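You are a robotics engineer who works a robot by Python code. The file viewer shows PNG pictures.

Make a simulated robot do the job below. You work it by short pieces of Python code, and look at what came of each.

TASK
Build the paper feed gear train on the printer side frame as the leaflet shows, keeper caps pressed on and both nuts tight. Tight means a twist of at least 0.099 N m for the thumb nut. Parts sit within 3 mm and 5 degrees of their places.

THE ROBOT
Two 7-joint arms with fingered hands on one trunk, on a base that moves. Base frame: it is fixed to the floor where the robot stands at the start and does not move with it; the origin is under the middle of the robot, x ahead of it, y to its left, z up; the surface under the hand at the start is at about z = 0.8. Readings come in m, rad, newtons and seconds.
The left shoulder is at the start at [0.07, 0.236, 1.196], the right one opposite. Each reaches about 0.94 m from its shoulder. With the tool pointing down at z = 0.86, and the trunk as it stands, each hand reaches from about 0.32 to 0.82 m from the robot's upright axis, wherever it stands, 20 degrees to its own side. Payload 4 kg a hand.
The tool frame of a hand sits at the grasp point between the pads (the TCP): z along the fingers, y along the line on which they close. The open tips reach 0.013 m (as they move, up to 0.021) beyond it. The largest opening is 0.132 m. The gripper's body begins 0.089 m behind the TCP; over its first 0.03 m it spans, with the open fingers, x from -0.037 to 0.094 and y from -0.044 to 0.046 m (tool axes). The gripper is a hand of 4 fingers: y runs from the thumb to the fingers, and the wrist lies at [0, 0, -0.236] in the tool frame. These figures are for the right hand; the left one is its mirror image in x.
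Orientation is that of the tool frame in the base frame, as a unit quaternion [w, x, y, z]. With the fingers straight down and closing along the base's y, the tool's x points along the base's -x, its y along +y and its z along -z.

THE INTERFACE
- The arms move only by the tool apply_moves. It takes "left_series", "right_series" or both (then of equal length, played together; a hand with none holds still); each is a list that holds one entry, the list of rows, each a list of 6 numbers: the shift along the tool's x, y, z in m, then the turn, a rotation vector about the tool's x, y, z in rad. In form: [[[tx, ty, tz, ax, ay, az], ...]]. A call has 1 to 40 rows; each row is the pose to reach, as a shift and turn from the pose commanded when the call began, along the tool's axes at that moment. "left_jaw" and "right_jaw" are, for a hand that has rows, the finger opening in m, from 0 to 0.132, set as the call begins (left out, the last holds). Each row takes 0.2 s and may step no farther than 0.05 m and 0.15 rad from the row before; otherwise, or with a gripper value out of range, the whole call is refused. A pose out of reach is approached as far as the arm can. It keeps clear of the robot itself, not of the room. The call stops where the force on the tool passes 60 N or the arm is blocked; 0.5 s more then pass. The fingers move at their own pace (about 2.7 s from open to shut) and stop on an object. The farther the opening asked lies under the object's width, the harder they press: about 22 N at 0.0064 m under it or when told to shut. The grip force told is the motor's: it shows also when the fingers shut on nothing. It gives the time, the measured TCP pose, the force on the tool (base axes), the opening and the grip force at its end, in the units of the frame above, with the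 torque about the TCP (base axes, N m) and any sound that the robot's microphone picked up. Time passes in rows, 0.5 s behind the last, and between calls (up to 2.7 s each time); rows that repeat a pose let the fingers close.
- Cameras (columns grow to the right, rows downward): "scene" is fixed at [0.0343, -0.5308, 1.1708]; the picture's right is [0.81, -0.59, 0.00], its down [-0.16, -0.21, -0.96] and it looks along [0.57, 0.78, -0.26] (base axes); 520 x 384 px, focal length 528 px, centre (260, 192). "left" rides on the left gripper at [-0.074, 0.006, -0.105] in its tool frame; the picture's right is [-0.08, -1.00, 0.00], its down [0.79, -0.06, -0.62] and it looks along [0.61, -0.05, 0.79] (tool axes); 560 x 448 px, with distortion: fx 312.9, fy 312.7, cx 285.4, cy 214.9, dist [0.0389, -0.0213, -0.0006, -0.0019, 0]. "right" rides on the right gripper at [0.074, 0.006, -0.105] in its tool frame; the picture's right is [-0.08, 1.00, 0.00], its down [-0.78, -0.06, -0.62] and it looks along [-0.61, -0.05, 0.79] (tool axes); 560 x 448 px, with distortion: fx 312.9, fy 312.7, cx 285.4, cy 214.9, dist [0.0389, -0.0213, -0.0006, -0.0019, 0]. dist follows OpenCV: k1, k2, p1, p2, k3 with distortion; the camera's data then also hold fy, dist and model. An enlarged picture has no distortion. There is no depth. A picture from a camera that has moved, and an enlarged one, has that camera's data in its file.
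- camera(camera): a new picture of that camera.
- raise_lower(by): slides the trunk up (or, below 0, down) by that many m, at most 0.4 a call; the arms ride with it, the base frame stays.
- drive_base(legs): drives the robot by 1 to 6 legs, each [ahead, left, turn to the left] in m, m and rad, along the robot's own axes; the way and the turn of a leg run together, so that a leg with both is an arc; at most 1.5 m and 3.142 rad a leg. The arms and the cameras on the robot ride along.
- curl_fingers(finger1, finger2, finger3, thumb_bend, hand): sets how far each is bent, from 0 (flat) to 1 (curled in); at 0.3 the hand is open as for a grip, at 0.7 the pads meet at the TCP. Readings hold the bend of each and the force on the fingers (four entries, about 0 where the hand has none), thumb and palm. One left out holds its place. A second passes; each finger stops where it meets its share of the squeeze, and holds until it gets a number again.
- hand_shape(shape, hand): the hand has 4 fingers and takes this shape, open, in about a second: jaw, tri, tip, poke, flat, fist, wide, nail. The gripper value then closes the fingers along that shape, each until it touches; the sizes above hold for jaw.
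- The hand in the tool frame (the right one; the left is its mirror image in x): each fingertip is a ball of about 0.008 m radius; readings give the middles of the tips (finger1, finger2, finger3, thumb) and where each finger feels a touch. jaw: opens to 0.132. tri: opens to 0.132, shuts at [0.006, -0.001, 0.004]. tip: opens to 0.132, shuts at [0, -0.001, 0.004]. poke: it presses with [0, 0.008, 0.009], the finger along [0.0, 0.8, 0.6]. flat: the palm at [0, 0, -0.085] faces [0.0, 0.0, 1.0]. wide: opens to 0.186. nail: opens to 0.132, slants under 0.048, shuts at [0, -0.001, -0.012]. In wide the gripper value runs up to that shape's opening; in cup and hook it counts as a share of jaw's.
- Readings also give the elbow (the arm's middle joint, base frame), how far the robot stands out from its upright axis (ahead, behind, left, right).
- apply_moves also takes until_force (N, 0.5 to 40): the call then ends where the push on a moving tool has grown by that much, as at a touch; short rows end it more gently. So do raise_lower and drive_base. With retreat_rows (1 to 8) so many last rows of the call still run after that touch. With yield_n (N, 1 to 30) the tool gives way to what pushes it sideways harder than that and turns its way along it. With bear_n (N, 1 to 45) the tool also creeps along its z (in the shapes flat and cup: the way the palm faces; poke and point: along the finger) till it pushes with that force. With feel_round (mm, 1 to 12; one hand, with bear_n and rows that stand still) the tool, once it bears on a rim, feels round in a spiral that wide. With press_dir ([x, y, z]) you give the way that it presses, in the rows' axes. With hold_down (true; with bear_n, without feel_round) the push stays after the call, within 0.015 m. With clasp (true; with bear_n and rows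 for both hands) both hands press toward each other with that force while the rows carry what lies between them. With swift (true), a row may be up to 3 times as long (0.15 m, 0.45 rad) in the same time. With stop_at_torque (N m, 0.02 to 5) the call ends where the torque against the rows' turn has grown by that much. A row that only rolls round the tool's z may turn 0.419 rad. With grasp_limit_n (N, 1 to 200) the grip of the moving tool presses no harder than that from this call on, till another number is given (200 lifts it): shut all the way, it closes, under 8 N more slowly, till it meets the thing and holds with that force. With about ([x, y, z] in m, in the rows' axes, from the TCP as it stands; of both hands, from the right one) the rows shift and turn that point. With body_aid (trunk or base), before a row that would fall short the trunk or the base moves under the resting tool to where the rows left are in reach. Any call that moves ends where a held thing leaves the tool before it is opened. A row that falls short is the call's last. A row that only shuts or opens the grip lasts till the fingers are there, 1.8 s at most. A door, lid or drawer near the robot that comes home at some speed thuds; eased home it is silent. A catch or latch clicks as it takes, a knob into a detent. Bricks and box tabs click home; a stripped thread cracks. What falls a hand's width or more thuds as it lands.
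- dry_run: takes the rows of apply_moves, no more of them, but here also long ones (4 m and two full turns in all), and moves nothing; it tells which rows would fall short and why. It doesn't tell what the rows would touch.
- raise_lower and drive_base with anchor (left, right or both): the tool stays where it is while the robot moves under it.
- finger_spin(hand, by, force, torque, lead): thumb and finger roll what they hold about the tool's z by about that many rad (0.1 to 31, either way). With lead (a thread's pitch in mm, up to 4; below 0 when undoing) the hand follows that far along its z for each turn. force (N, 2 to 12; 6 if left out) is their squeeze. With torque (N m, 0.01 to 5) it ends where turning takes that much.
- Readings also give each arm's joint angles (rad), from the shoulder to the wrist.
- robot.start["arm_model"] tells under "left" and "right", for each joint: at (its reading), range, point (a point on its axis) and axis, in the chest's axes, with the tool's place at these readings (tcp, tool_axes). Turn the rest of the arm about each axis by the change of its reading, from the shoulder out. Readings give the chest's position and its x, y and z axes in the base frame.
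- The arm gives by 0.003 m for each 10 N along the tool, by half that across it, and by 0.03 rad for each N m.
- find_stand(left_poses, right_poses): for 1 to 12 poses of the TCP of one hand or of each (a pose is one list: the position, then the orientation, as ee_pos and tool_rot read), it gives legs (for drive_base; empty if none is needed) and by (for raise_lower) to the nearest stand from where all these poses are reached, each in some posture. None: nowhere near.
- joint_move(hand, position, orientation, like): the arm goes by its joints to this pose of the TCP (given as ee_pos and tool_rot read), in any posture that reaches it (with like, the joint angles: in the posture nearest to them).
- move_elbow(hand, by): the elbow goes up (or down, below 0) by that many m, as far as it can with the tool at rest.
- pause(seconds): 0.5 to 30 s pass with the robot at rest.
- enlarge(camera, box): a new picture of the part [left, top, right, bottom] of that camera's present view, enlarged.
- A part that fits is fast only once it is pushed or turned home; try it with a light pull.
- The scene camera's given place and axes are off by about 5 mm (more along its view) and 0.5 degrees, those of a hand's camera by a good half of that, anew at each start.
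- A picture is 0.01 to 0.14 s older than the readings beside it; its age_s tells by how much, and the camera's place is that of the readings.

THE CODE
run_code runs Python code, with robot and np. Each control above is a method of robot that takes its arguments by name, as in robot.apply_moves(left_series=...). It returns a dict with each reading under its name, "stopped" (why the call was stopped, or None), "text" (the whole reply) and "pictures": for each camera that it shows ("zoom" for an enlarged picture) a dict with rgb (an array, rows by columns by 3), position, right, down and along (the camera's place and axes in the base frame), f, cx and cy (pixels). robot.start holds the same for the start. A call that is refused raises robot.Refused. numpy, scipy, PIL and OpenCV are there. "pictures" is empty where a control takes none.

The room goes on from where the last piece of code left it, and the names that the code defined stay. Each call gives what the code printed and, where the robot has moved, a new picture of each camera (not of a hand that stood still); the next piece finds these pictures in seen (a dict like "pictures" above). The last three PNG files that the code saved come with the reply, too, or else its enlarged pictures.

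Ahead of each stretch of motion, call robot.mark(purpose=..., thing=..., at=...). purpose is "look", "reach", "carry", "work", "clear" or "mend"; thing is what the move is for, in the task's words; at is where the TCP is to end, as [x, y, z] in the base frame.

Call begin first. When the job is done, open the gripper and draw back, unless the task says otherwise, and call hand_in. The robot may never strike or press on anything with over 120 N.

Request:
begin()

```text
The code runs in /workdir/runs/start0.
clock: 0.0
left_ee_pos: [0.4748, 0.3414, 1.0725]
left_tool_rot: [-0.001, -0.001, 1.0, 0.0]
left_contact_force: [0.6, -0.2, 0.0]
left_ft_torque: [0.01, 0.0, 0.01]
left_opening: 0.1318
left_gripper_force: 0.0
left_shape: jaw
left_bend: [0.3, 0.3, 0.3, 0.3]
left_finger forces: [0.1, 0.0, 0.1, 0.0, 0.0, 0.0]
left_fingertips: [[-0.0226, 0.0741, 0.0045], [0.0, 0.0736, 0.0045], [0.0229, 0.0738, 0.0051], [0.0008, -0.0763, 0.0041]]
left_joint angles: [-0.316, 2.532, 0.325, 1.967, -0.979, 0.737, -2.185]
left_elbow: [0.1873, 0.4259, 1.4636]
right_ee_pos: [0.4087, -0.0407, 1.1237]
right_tool_rot: [-0.001, 0.0, 1.0, 0.0]
right_contact_force: [-0.2, 0.9, -0.3]
right_ft_torque: [0.0, 0.05, 0.0]
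right_opening: 0.1318
right_gripper_force: 0.1
right_shape: jaw
right_bend: [0.3, 0.3, 0.3, 0.3]
right_finger forces: [0.0, 0.0, 0.1, 0.0, 0.0, 0.1]
right_fingertips: [[0.0225, 0.0738, 0.0053], [0.0002, 0.0731, 0.0058], [-0.0226, 0.0734, 0.0053], [-0.0008, -0.0755, 0.004]]
right_joint angles: [2.323, 0.344, -1.665, 1.941, -1.461, 0.716, 1.604]
right_elbow: [0.3188, -0.3219, 1.4229]
trunk travel left (down, up): [-0.675, 0.265]
robot x, y, heading: [-0.001, -0.0011, 0.004]
stands out: [0.575, 0.288, 0.509, 0.382]
chest position: [0.0043, 0.0017, 1.1949]
chest axes: [[1.0, 0.0, -0.003], [0.0, 1.0, -0.0009], [0.003, 0.0009, 1.0]]
at 0 s; pictures: scene, right, left
```

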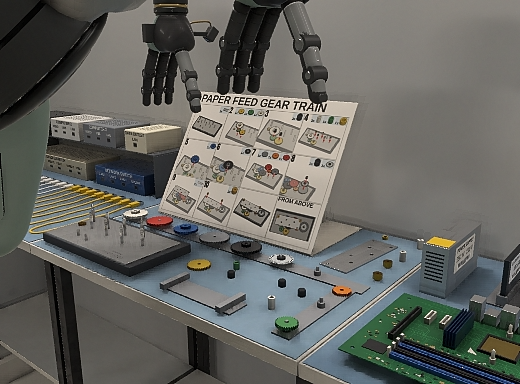

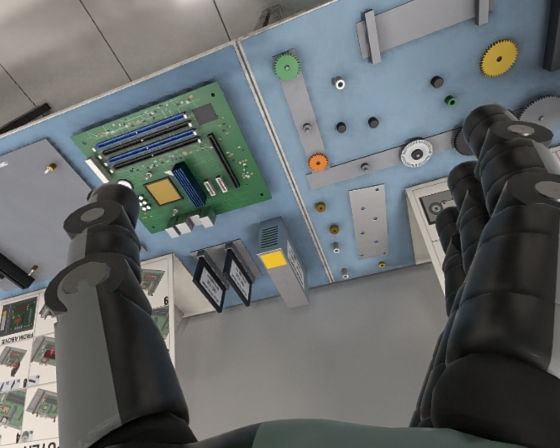

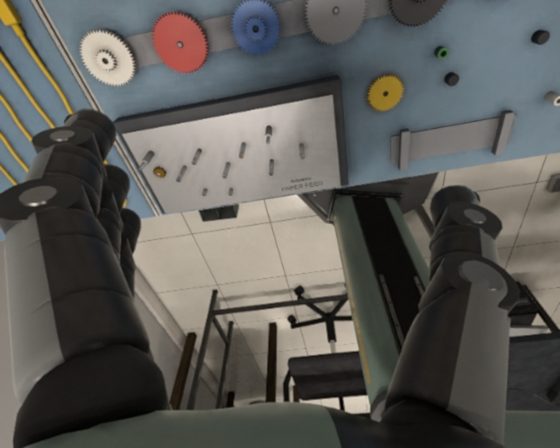

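```python
from PIL import Image
import json
print(robot.start.keys())
print(robot.start['arm_model'])
def Z(cam, box, name=None):
    r = robot.enlarge(camera=cam, box=box)
    p = r['pictures']['zoom']
    print(p['rgb'].shape, {k:v for k,v in p.items() if k!='rgb'})
    if name: Image.fromarray(p['rgb']).save(name)
    return p
z1=Z('scene',[155,85,365,260],'a.png')
z2=Z('scene',[170,100,270,180],'b.png')
z3=Z('scene',[255,100,355,180],'c.png')
```

```text
dict_keys(['stopped', 'text', 'clock', 'left_ee_pos', 'left_tool_rot', 'left_contact_force', 'left_ft_torque', 'left_opening', 'left_gripper_force', 'left_shape', 'left_bend', 'left_finger forces', 'left_fingertips', 'left_joint angles', 'left_elbow', 'right_ee_pos', 'right_tool_rot', 'right_contact_force', 'right_ft_torque', 'right_opening', 'right_gripper_force', 'right_shape', 'right_bend', 'right_finger forces', 'right_fingertips', 'right_joint angles', 'right_elbow', 'trunk travel left (down, up)', 'robot x, y, heading', 'stands out', 'chest position', 'chest axes', 'pictures', 'arm_model'])
{'left': {'at': [-0.31521, 2.53265, 0.3255, 1.96646, -0.97948, 0.73688, -2.1848], 'range': [[-1.15192, 2.96706], [-0.40143, 2.56563], [-2.56563, 2.56563], [0.03491, 2.51327], [-1.46608, 1.46608], [-2.00713, 2.00713], [-3.00197, 3.00197]], 'point': [[0.0664, 0.1611, 0.0006], [0.0664, 0.2344, 0.0007], [0.0927, 0.2939, 0.0821], [0.184, 0.4246, 0.2683], [0.4233, 0.3085, 0.1748], [0.4667, 0.339, 0.117], [0.467, 0.339, 0.062]], 'axis': [[0.0, -1.0, -0.0009], [0.9516, 0.0003, -0.3072], [-0.252, -0.5713, -0.7811], [0.1377, 0.7777, -0.6133], [-0.6018, -0.4261, -0.6755], [-0.5763, 0.8172, -0.0021], [-0.005, -0.001, 1.0]], 'slides': [False, False, False, False, False, False, False], 'tcp': [0.4679, 0.3392, -0.1194], 'tool_axes': [[-1.0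, -0.0003, -0.005], [-0.0003, 1.0, 0.001], [0.005, 0.001, -1.0]]}, 'right': {'at': [2.32321, 0.34418, -1.66539, 1.94098, -1.45997, 0.71646, 1.60396], 'range': [[-1.15192, 2.96706], [-0.40143, 2.56563], [-2.56563, 2.56563], [0.03491, 2.51327], [-1.46608, 1.46608], [-2.00713, 2.00713], [-3.00197, 3.00197]], 'point': [[0.0664, -0.1634, 0.0003], [0.0664, -0.2366, 0.0003], [0.1378, -0.2718, 0.0675], [0.3142, -0.3246, 0.2294], [0.349, -0.0449, 0.2272], [0.4008, -0.0431, 0.1682], [0.4011, -0.043, 0.1132]], 'axis': [[0.0, -1.0, -0.0009], [0.6856, 0.0007, -0.728], [0.6853, -0.338, 0.6451], [-0.6593, 0.0882, 0.7467], [0.7508, 0.0239, 0.6601], [-0.0328, 0.9995, 0.0011], [0.0045, 0.0013, -1.0]], 'slides': [False, False, False, False, False, False, False], 'tcp': [0.4019, -0.0428, -0.0681], 'tool_axes': [[-1.0, 0.0003, -0.0045], [0.0003, 1.0, 0.0013], [0.0045, 0.0013, -1.0]]}}
(384, 520, 3) {'position': array([ 0.0343, -0.5308,  1.1708]), 'right': array([ 0.808 , -0.5892,  0.    ]), 'down': array([-0.1558, -0.2136, -0.9644]), 'along': array([ 0.5683,  0.7792, -0.2644]), 'f': 1157.5, 'cx': 260.0, 'cy': 234.8, 'age_s': 0.092}
(384, 520, 3) {'position': array([ 0.0343, -0.5308,  1.1708]), 'right': array([ 0.808 , -0.5892,  0.    ]), 'down': array([-0.1558, -0.2136, -0.9644]), 'along': array([ 0.5683,  0.7792, -0.2644]), 'f': 2532.1, 'cx': 452.0, 'cy': 441.6, 'age_s': 0.092}
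(384, 520, 3) {'position': array([ 0.0343, -0.5308,  1.1708]), 'right': array([ 0.808 , -0.5892,  0.    ]), 'down': array([-0.1558, -0.2136, -0.9644]), 'along': array([ 0.5683,  0.7792, -0.2644]), 'f': 2532.1, 'cx': 44.0, 'cy': 441.6, 'age_s': 0.092}
at 0 s; pictures: a.png, b.png, c.png
```

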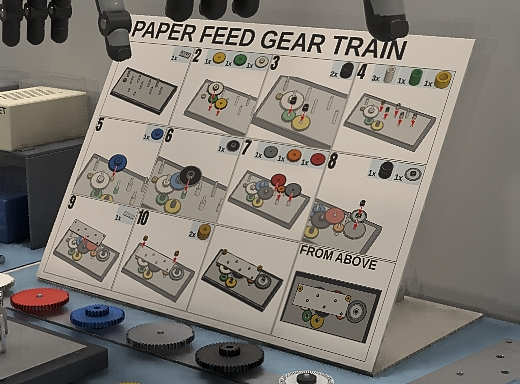

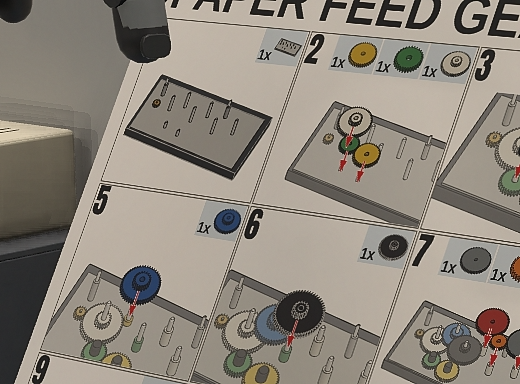

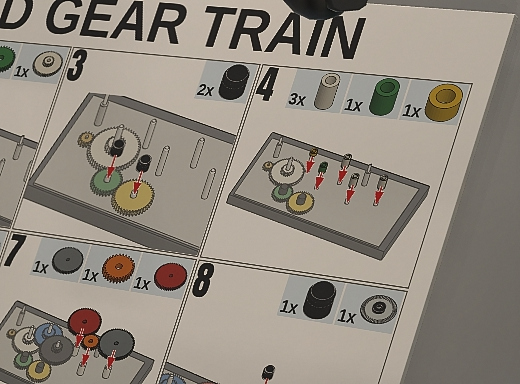

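```python
def Z(cam, box, name=None, up=1):
    r = robot.enlarge(camera=cam, box=box)
    p = r['pictures']['zoom']
    if name:
        im=Image.fromarray(p['rgb'])
        if up!=1: im=im.resize((int(im.width*up),int(im.height*up)),Image.LANCZOS)
        im.save(name)
    return p
z1=Z('scene',[180,108,245,156],'a.png',2)
z2=Z('scene',[215,104,280,152],'b.png',2)
z3=Z('scene',[252,108,317,156],'c.png',2)
```

```text
at 0 s; pictures: a.png, b.png, c.png
```

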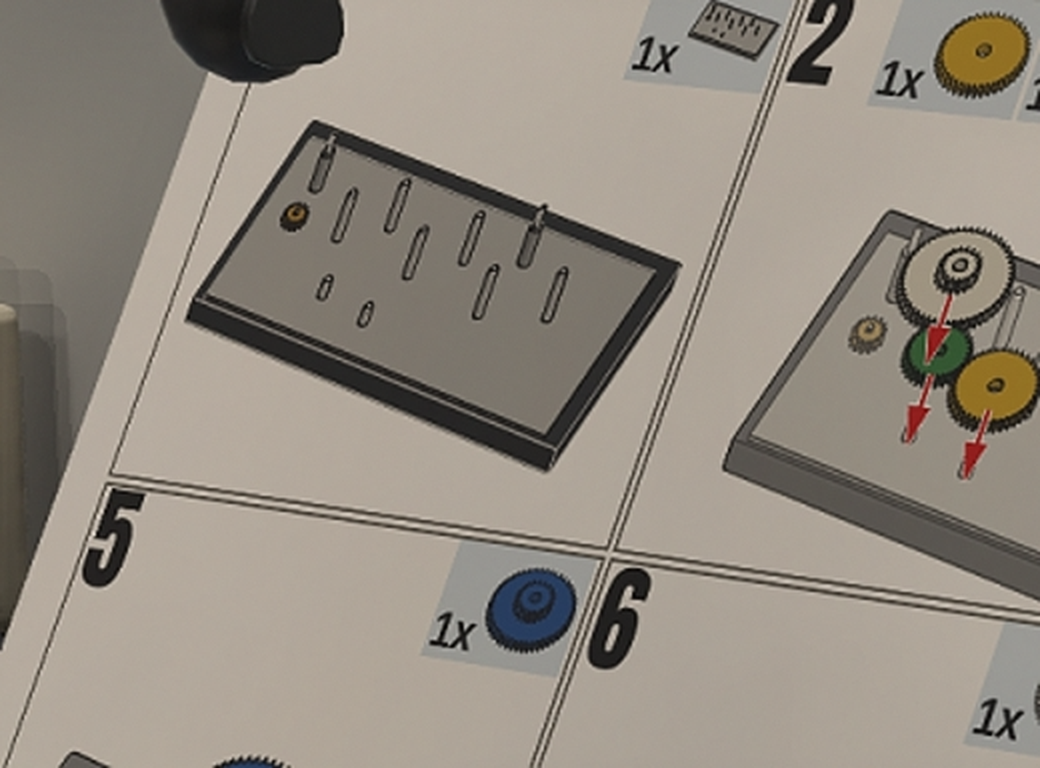

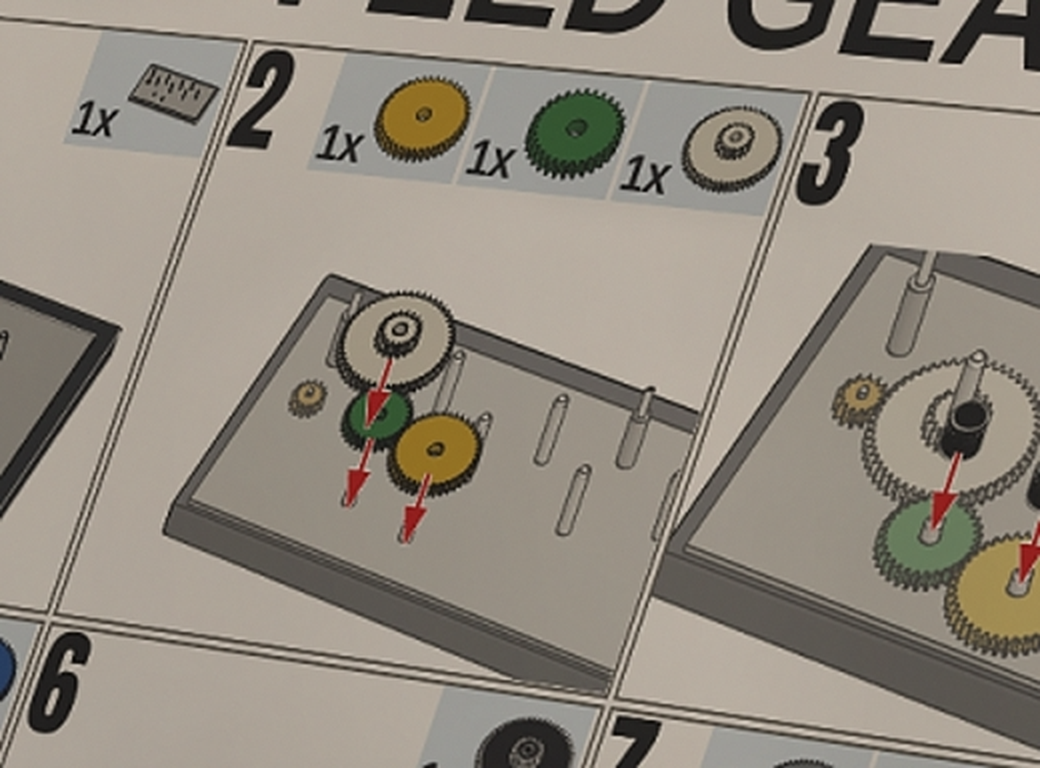

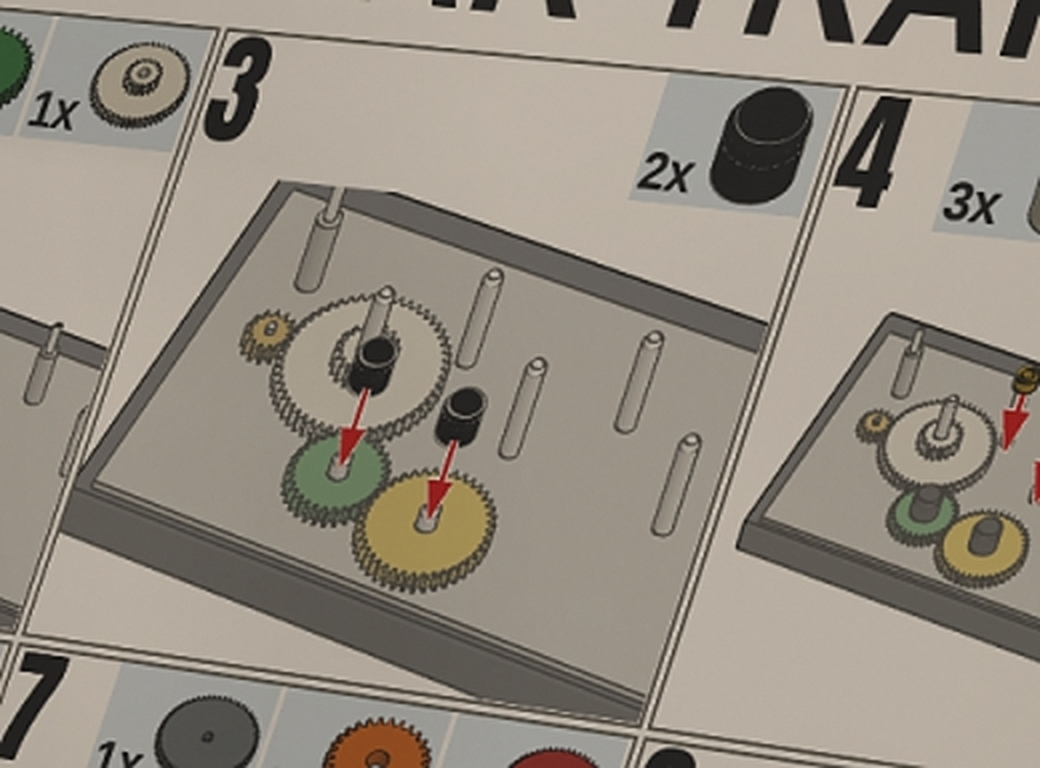

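```python
z1=Z('scene',[291,112,356,160],'a.png',2)
z2=Z('scene',[170,138,235,186],'b.png',2)
z3=Z('scene',[200,142,265,190],'c.png',2)
```

```text
at 0 s; pictures: a.png, b.png, c.png
```

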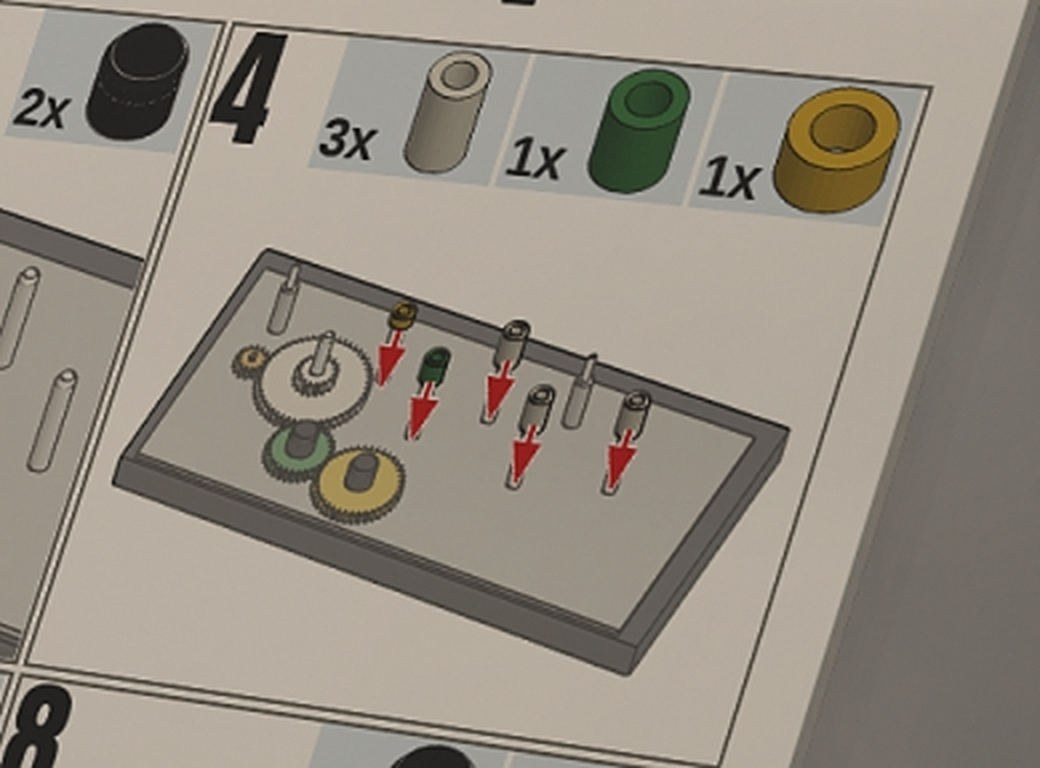

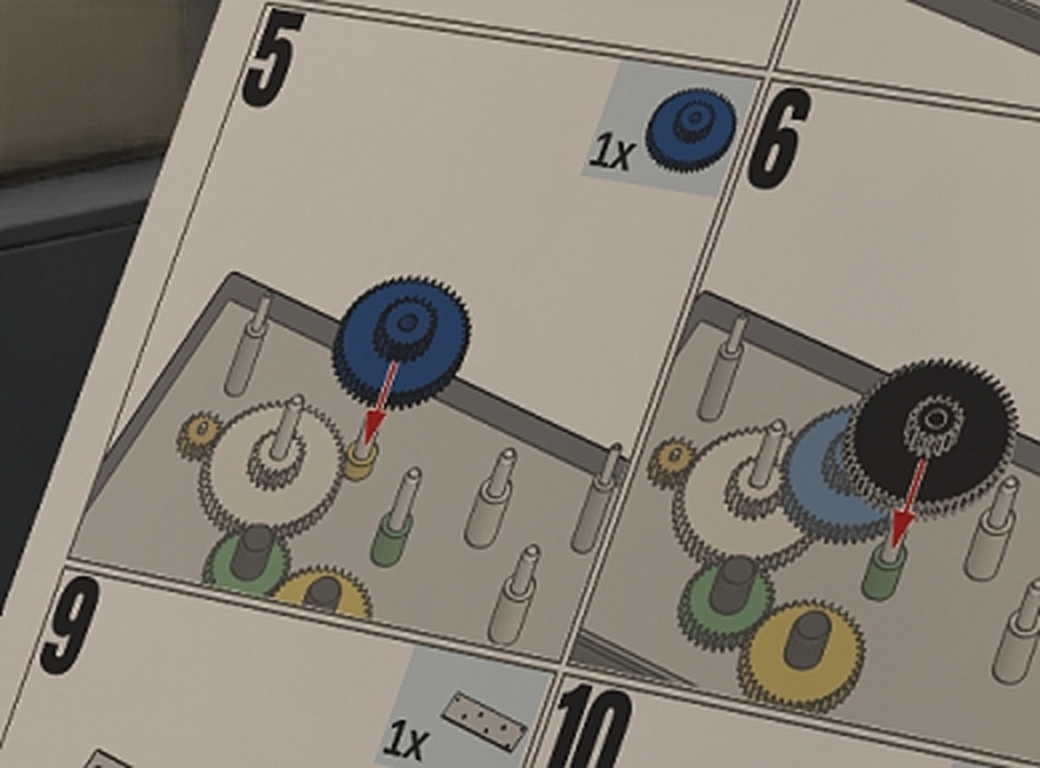

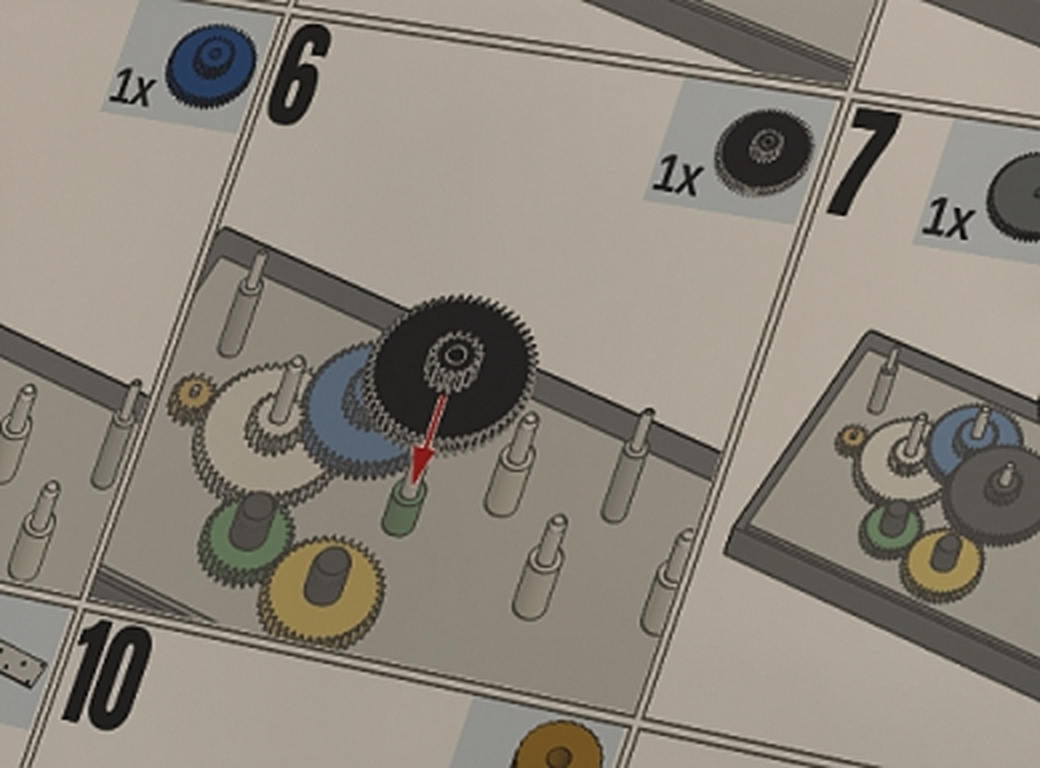

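```python
z1=Z('scene',[238,146,303,194],'a.png',2)
z2=Z('scene',[275,155,340,203],'b.png',2)
z3=Z('scene',[155,172,220,220],'c.png',2)
```

```text
at 0 s; pictures: a.png, b.png, c.png
```

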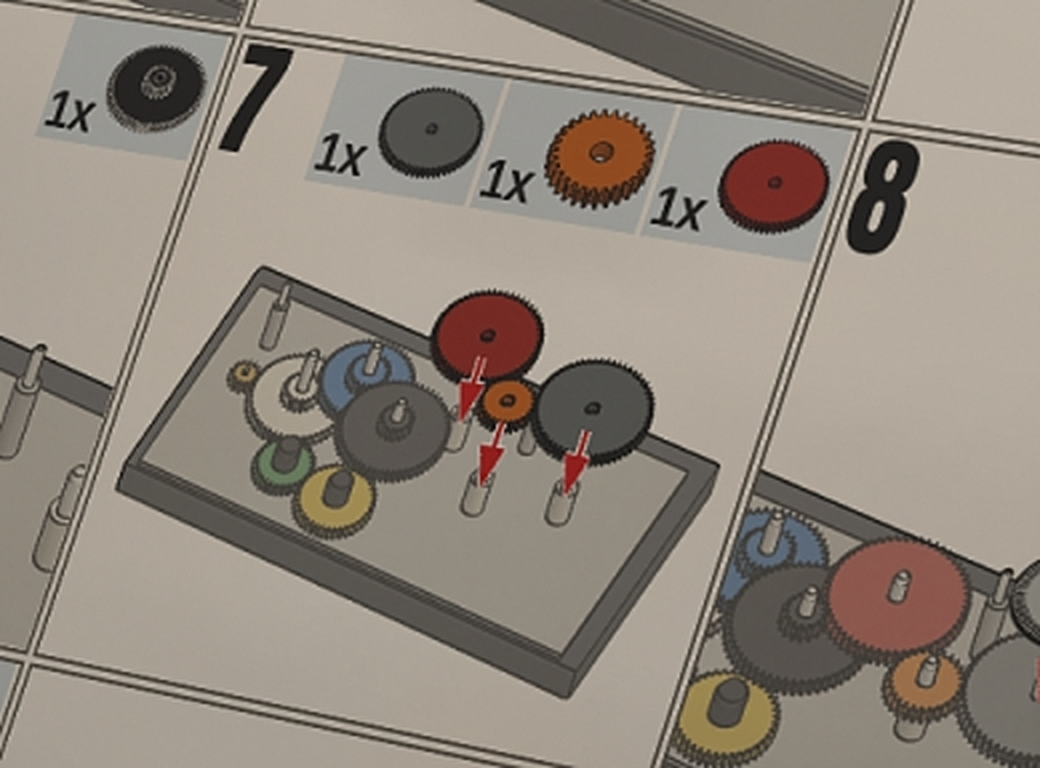

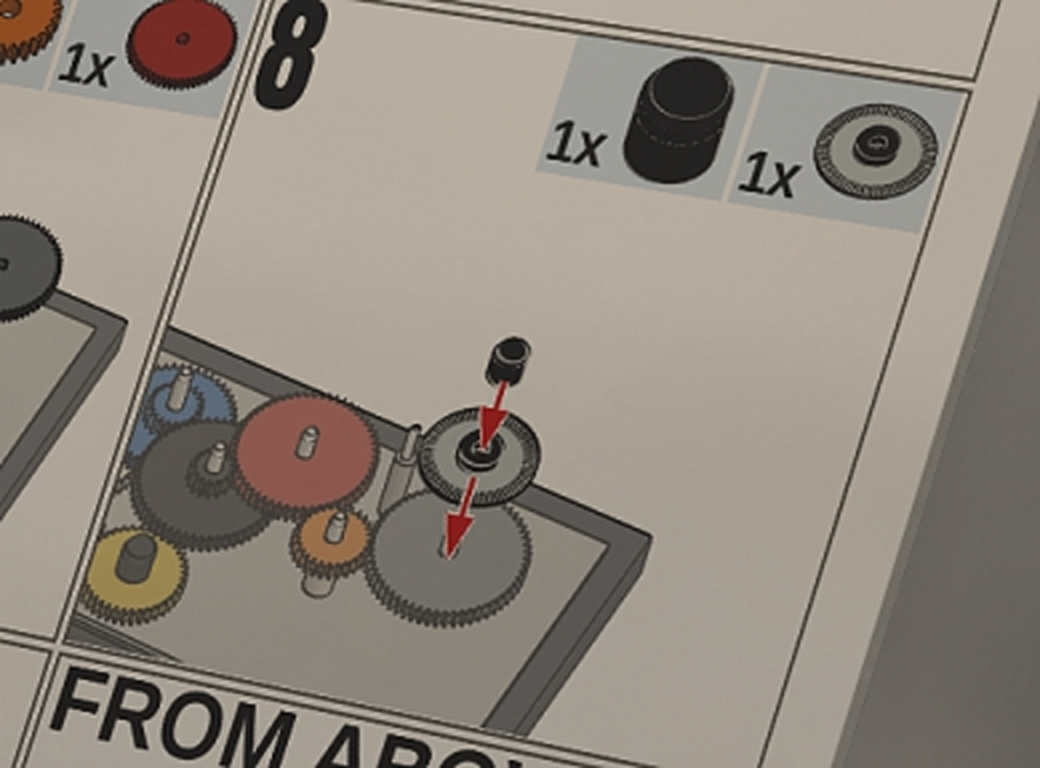

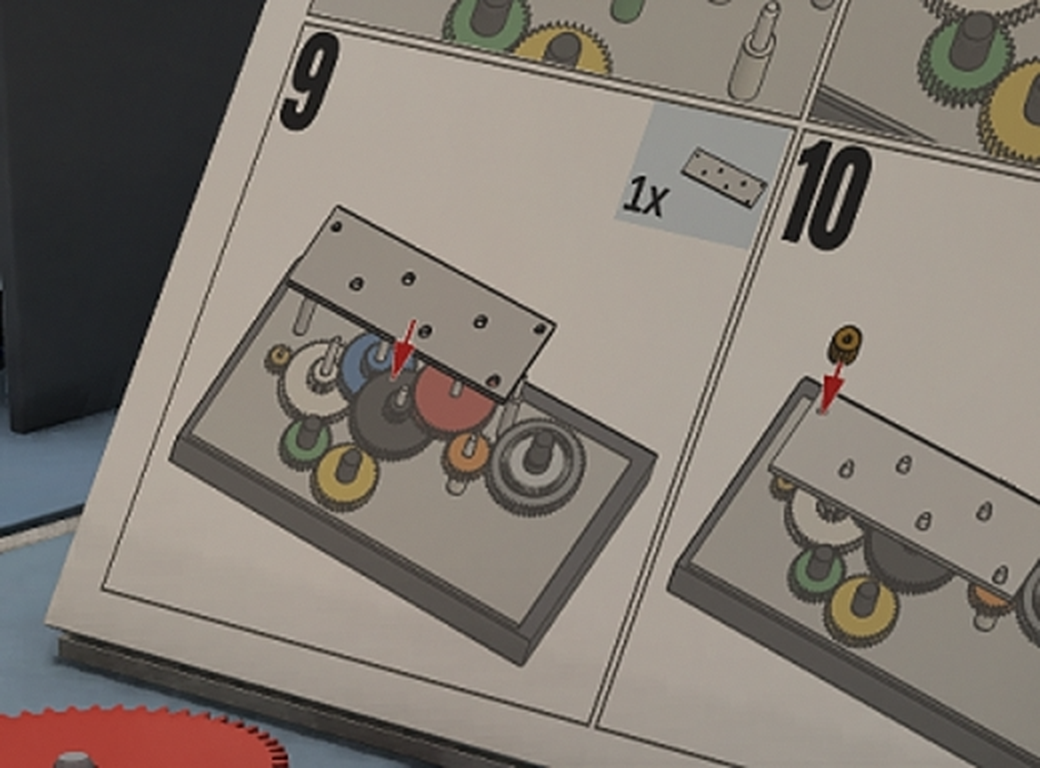

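```python
z1=Z('scene',[185,178,250,226],'a.png',2)
z2=Z('scene',[222,188,287,236],'b.png',2)
z3=Z('scene',[262,198,327,246],'c.png',2)
```

```text
at 0 s; pictures: a.png, b.png, c.png
```

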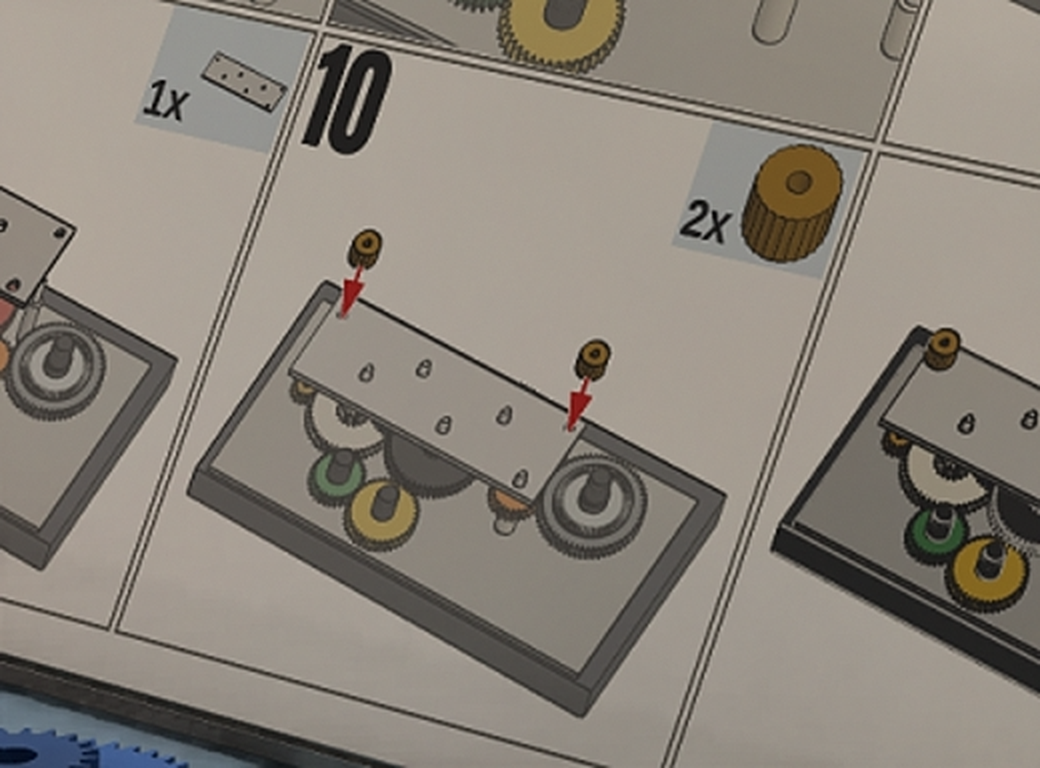

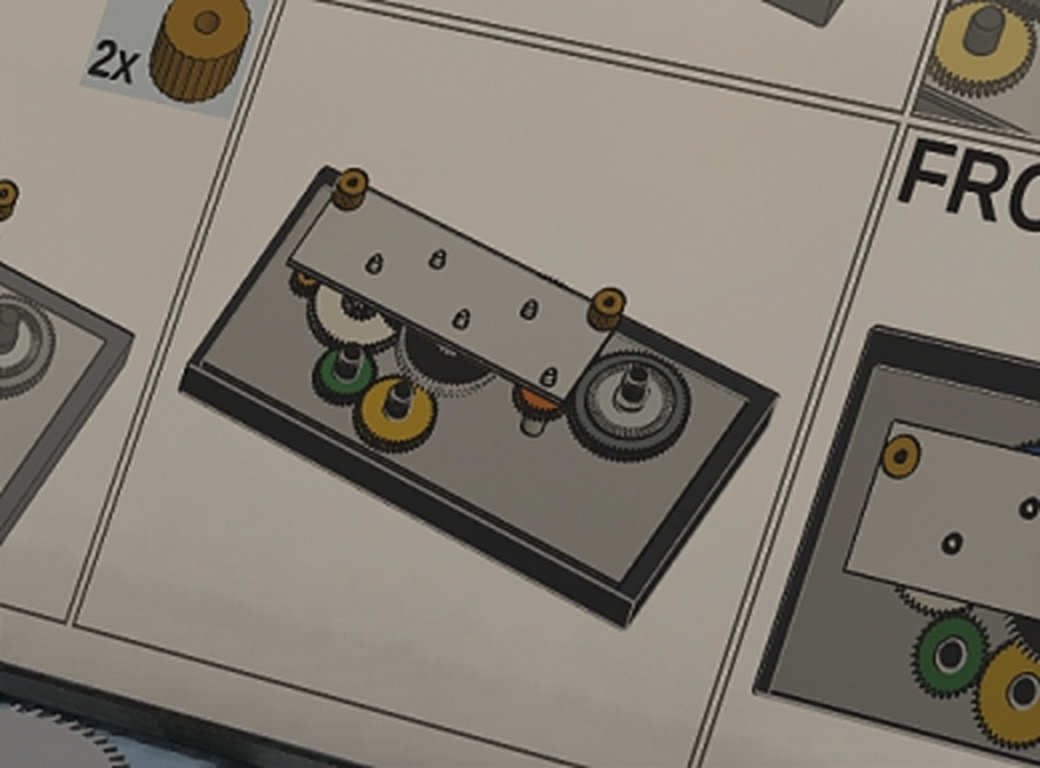

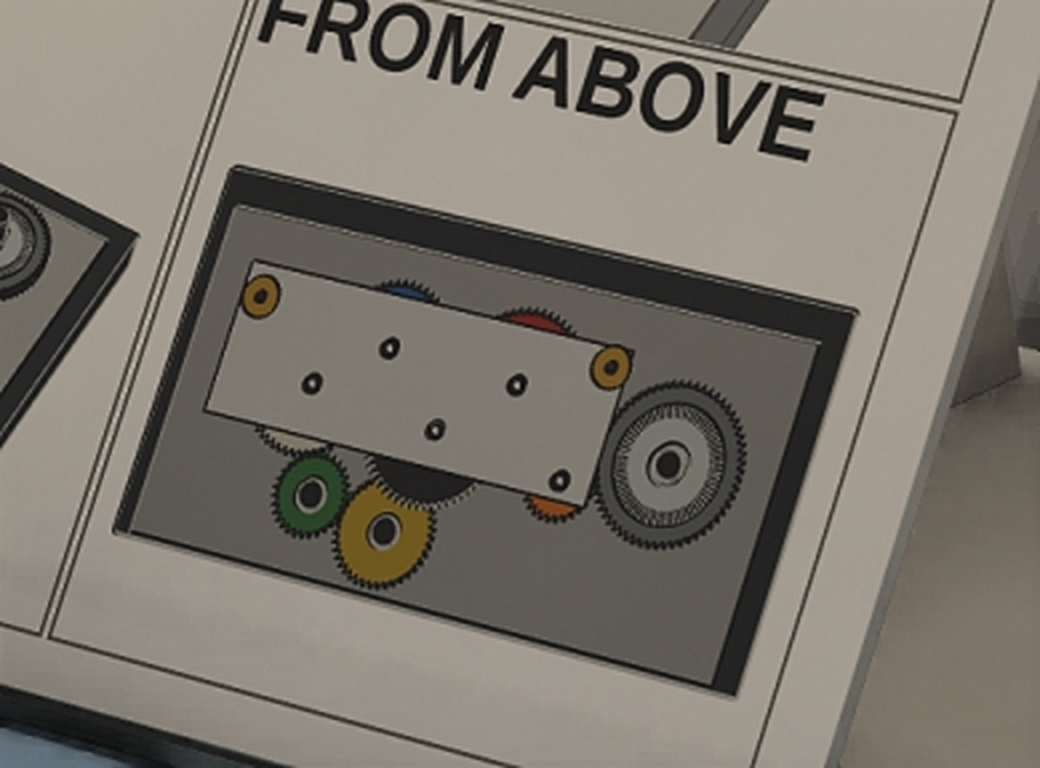

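```python
z1=Z('scene',[35,190,205,300],'a.png',2)
z2=Z('scene',[150,220,320,345],'b.png',2)
z3=Z('scene',[260,220,430,345],'c.png',2)
```

```text
at 0 s; pictures: a.png, b.png, c.png
```

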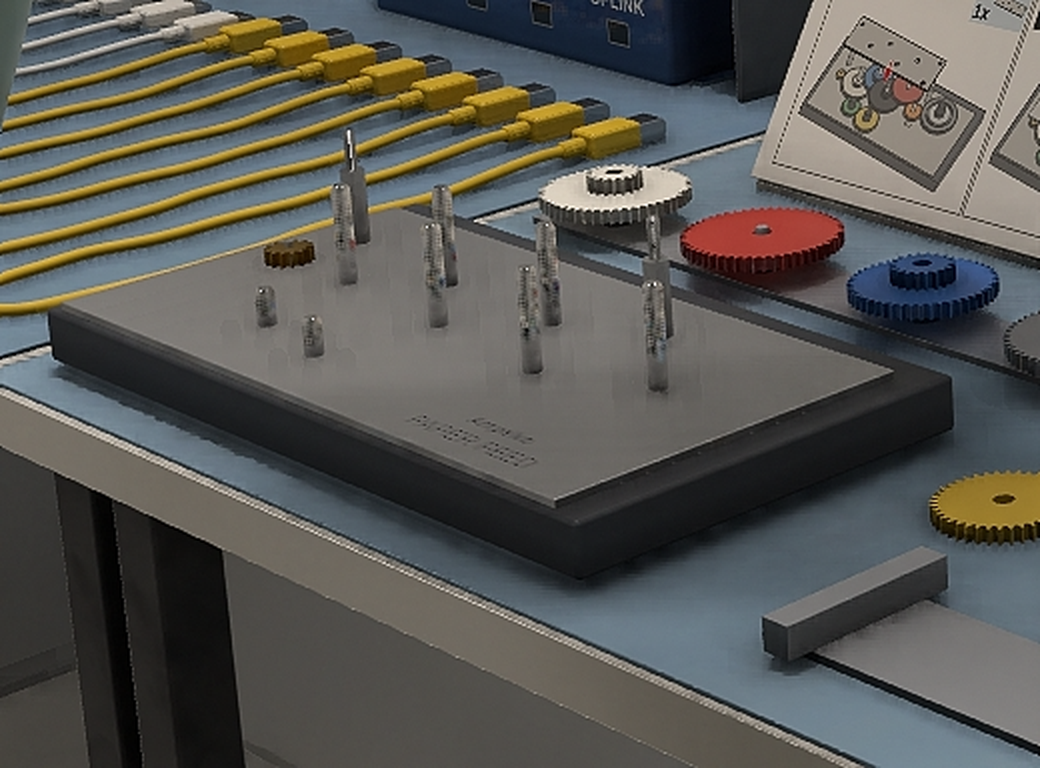

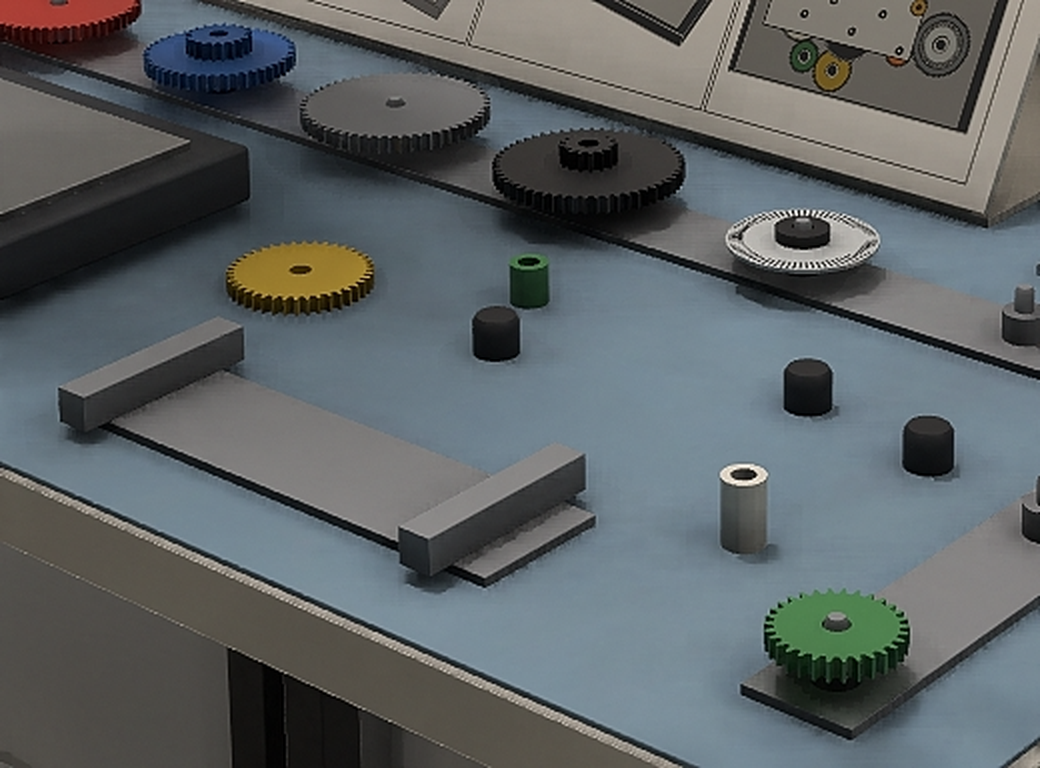

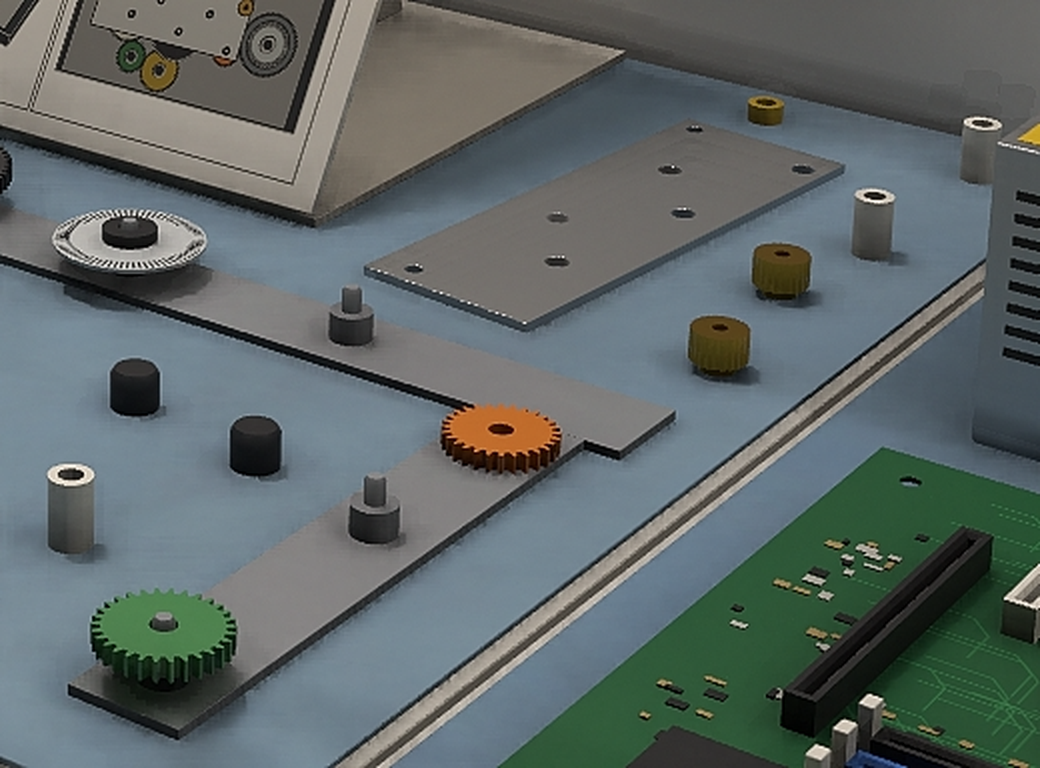

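```python
z1=Z('left',[100,60,360,230],'a.png',2)
z2=Z('left',[60,0,560,200],'b.png',2)
z3=Z('right',[250,0,560,290],'c.png',2)
for k in ['left','right','scene']:
    print({a:b for a,b in robot.start['pictures'][k].items() if a!='rgb'})
print({a:b for a,b in z3.items() if a!='rgb'})
```

```text
{'position': array([0.549 , 0.3464, 1.1794]), 'right': array([ 0.0777, -0.997 ,  0.0026]), 'down': array([-0.7842, -0.0595,  0.6176]), 'along': array([-0.6156, -0.05  , -0.7864]), 'f': 312.9, 'cx': 285.4, 'cy': 214.9, 'fy': 312.7, 'dist': array([ 0.0389, -0.0213, -0.0006, -0.0019,  0.    ]), 'model': 'radial', 'age_s': 0.083}
{'position': array([ 0.3344, -0.0351,  1.2296]), 'right': array([7.710e-02, 9.971e-01, 1.000e-04]), 'down': array([ 0.7854, -0.0607,  0.616 ]), 'along': array([ 0.6141, -0.0474, -0.7878]), 'f': 312.9, 'cx': 285.4, 'cy': 214.9, 'fy': 312.7, 'dist': array([ 0.0389, -0.0213, -0.0006, -0.0019,  0.    ]), 'model': 'radial', 'age_s': 0.103}
{'position': array([ 0.0343, -0.5308,  1.1708]), 'right': array([ 0.808 , -0.5892,  0.    ]), 'down': array([-0.1558, -0.2136, -0.9644]), 'along': array([ 0.5683,  0.7792, -0.2644]), 'f': 527.5, 'cx': 260.0, 'cy': 192.0, 'age_s': 0.092}
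{'position': array([ 0.3344, -0.0351,  1.2296]), 'right': array([7.710e-02, 9.971e-01, 1.000e-04]), 'down': array([ 0.7854, -0.0607,  0.616 ]), 'along': array([ 0.6141, -0.0474, -0.7878]), 'f': 485.7, 'cx': 106.9, 'cy': 329.0, 'age_s': 0.103}
at 0 s; pictures: a.png, b.png, c.png
```

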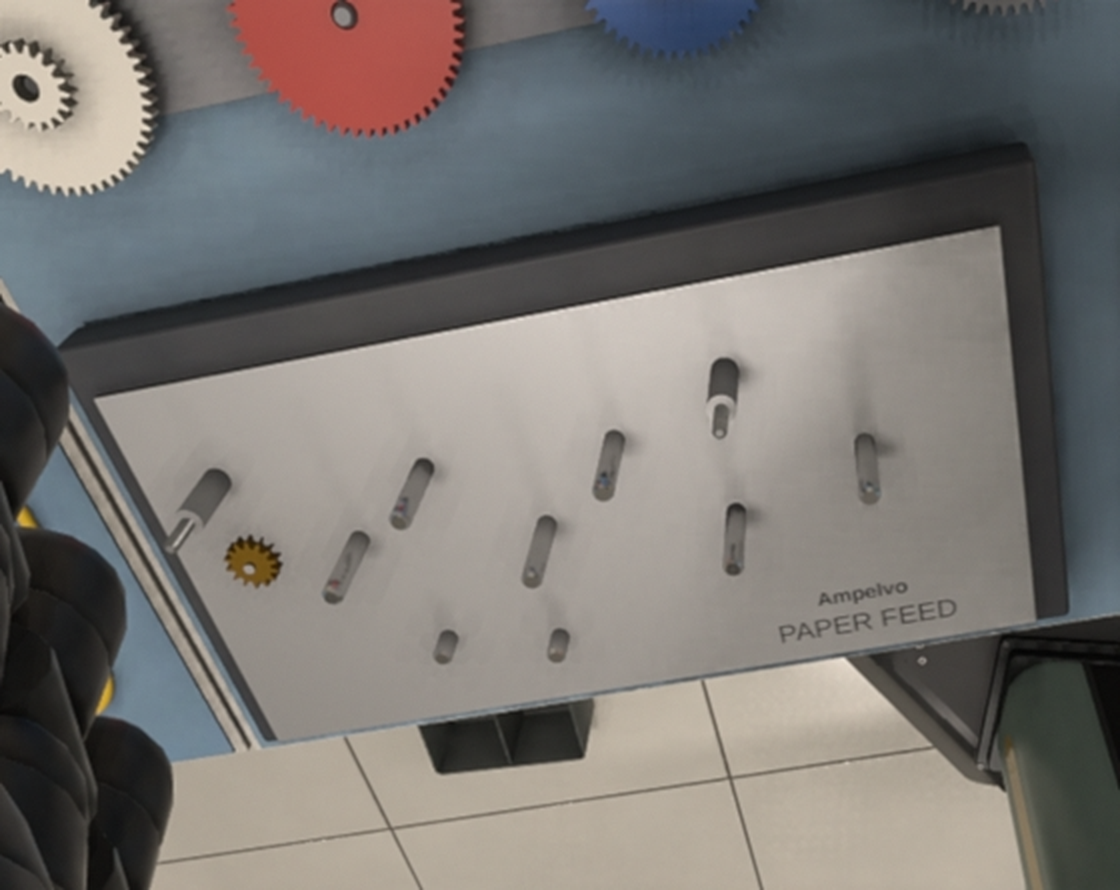

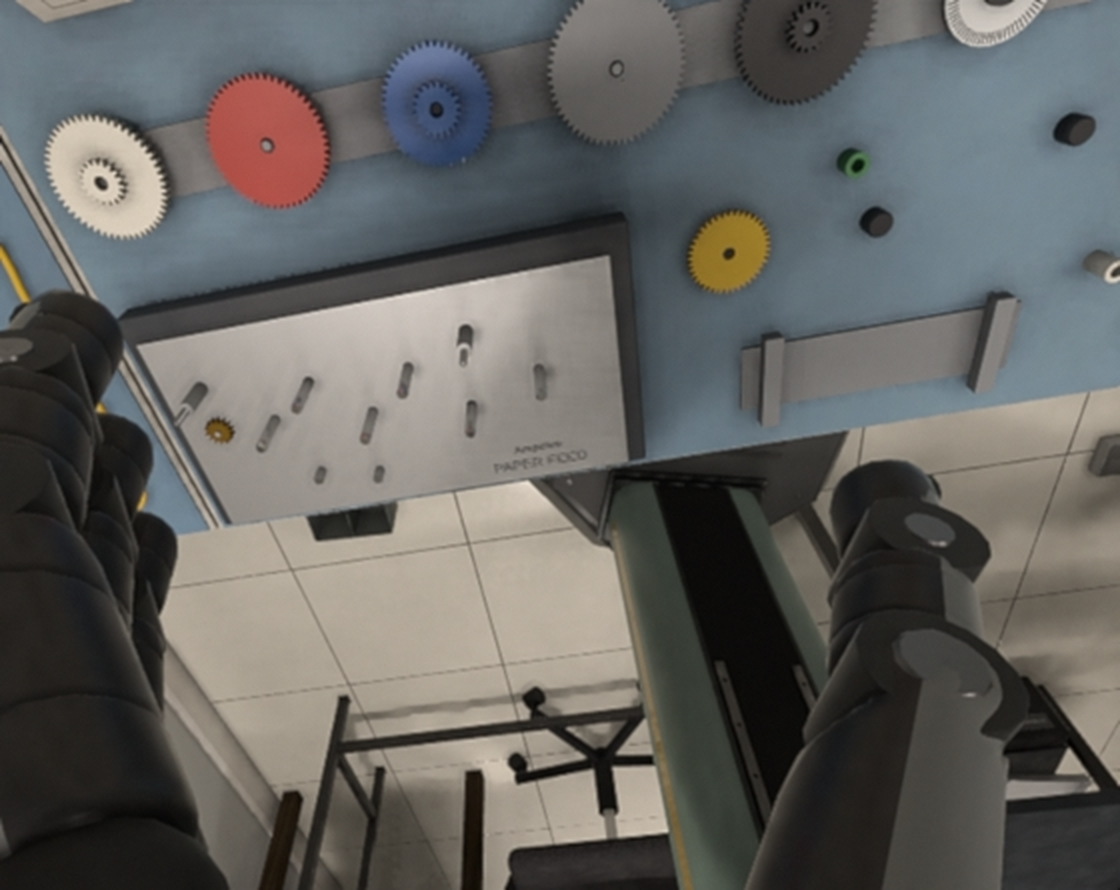

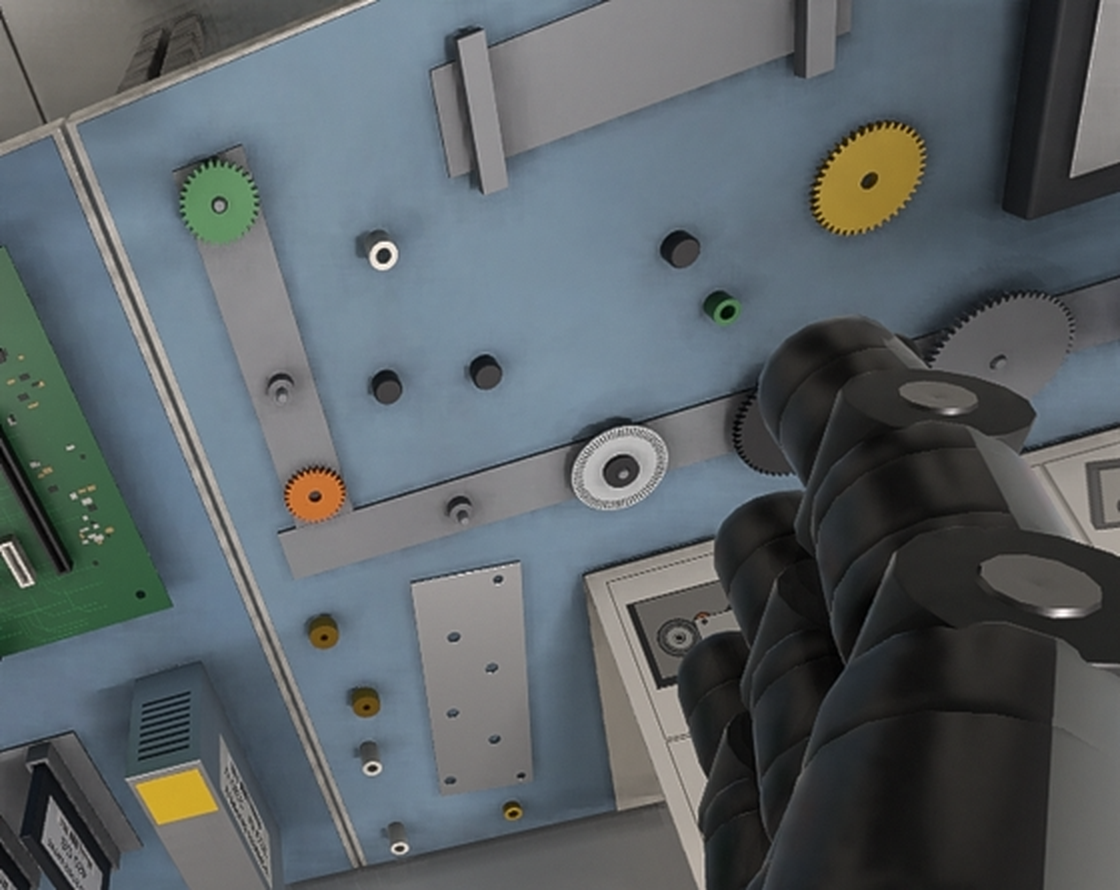

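```python
import time, cv2, pickle
from scipy.spatial.transform import Rotation as Rot
from scipy.optimize import least_squares
from PIL import ImageDraw
np.set_printoptions(precision=4, suppress=True, linewidth=160)
def camR(p): 
    M=np.array([p['right'],p['down'],p['along']],float).T
    u,s,vt=np.linalg.svd(M); return u@vt
def proj(p,X):
    X=np.asarray(X,float); c=(X-p['position'])@camR(p)
    x=c[...,0]/c[...,2]; y=c[...,1]/c[...,2]
    if 'dist' in p:
        k1,k2,p1,p2,k3=p['dist']; r2=x*x+y*y; s=1+k1*r2+k2*r2*r2
        x,y=x*s+2*p1*x*y+p2*(r2+2*x*x), y*s+p1*(r2+2*y*y)+2*p2*x*y
    return np.stack([p['f']*x+p['cx'],p.get('fy',p['f'])*y+p['cy']],-1)
def ray(p,uv):
    uv=np.asarray(uv,float)
    x=(uv[...,0]-p['cx'])/p['f']; y=(uv[...,1]-p['cy'])/p.get('fy',p['f'])
    if 'dist' in p:
        k1,k2,p1,p2,k3=p['dist']; x0,y0=x,y
        for i in range(10):
            r2=x*x+y*y; s=1+k1*r2+k2*r2*r2
            x,y=(x0-(2*p1*x*y+p2*(r2+2*x*x)))/s,(y0-(p1*(r2+2*y*y)+2*p2*x*y))/s
    d=np.stack([x,y,np.ones_like(x)],-1)@camR(p).T
    return d/np.linalg.norm(d,axis=-1,keepdims=True)
def onz(p,uv,z):
    d=ray(p,uv); t=(z-p['position'][2])/d[...,2]
    return p['position']+d*np.asarray(t)[...,None]
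def ortho(p,x0,x1,y0,y1,z,res):
    # picture up = +x, left = +y
    xs=np.arange(x1,x0,-res); ys=np.arange(y1,y0,-res)
    X,Y=np.meshgrid(xs,ys,indexing='ij')
    P=np.stack([X,Y,np.full_like(X,z)],-1)
    uv=proj(p,P).astype(np.float32)-0.5
    return cv2.remap(np.ascontiguousarray(p['rgb']),uv[...,0],uv[...,1],cv2.INTER_CUBIC)
def grid(img,x0,x1,y0,y1,res,step):
    im=Image.fromarray(img); d=ImageDraw.Draw(im)
    for x in np.arange(np.ceil(x0/step)*step,x1,step):
        r=(x1-x)/res; d.line([(0,r),(im.width,r)],fill=(255,255,0),width=1); d.text((2,r),'%.3f'%x,fill=(255,0,0))
    for y in np.arange(np.ceil(y0/step)*step,y1,step):
        c=(y1-y)/res; d.line([(c,0),(c,im.height)],fill=(255,255,0),width=1); d.text((c+2,2),'%.3f'%y,fill=(255,0,0))
    return im
P0=robot.start['pictures']
for k,n in zip(['scene','left','right'],'abc'):
    b=(0.28,0.9,-0.15,0.65)
    grid(ortho(P0[k],*b,0.8,0.0007),*b,0.0007,0.1).save(n+'.png')
```

```text
at 0 s; pictures: a.png, b.png, c.png
```

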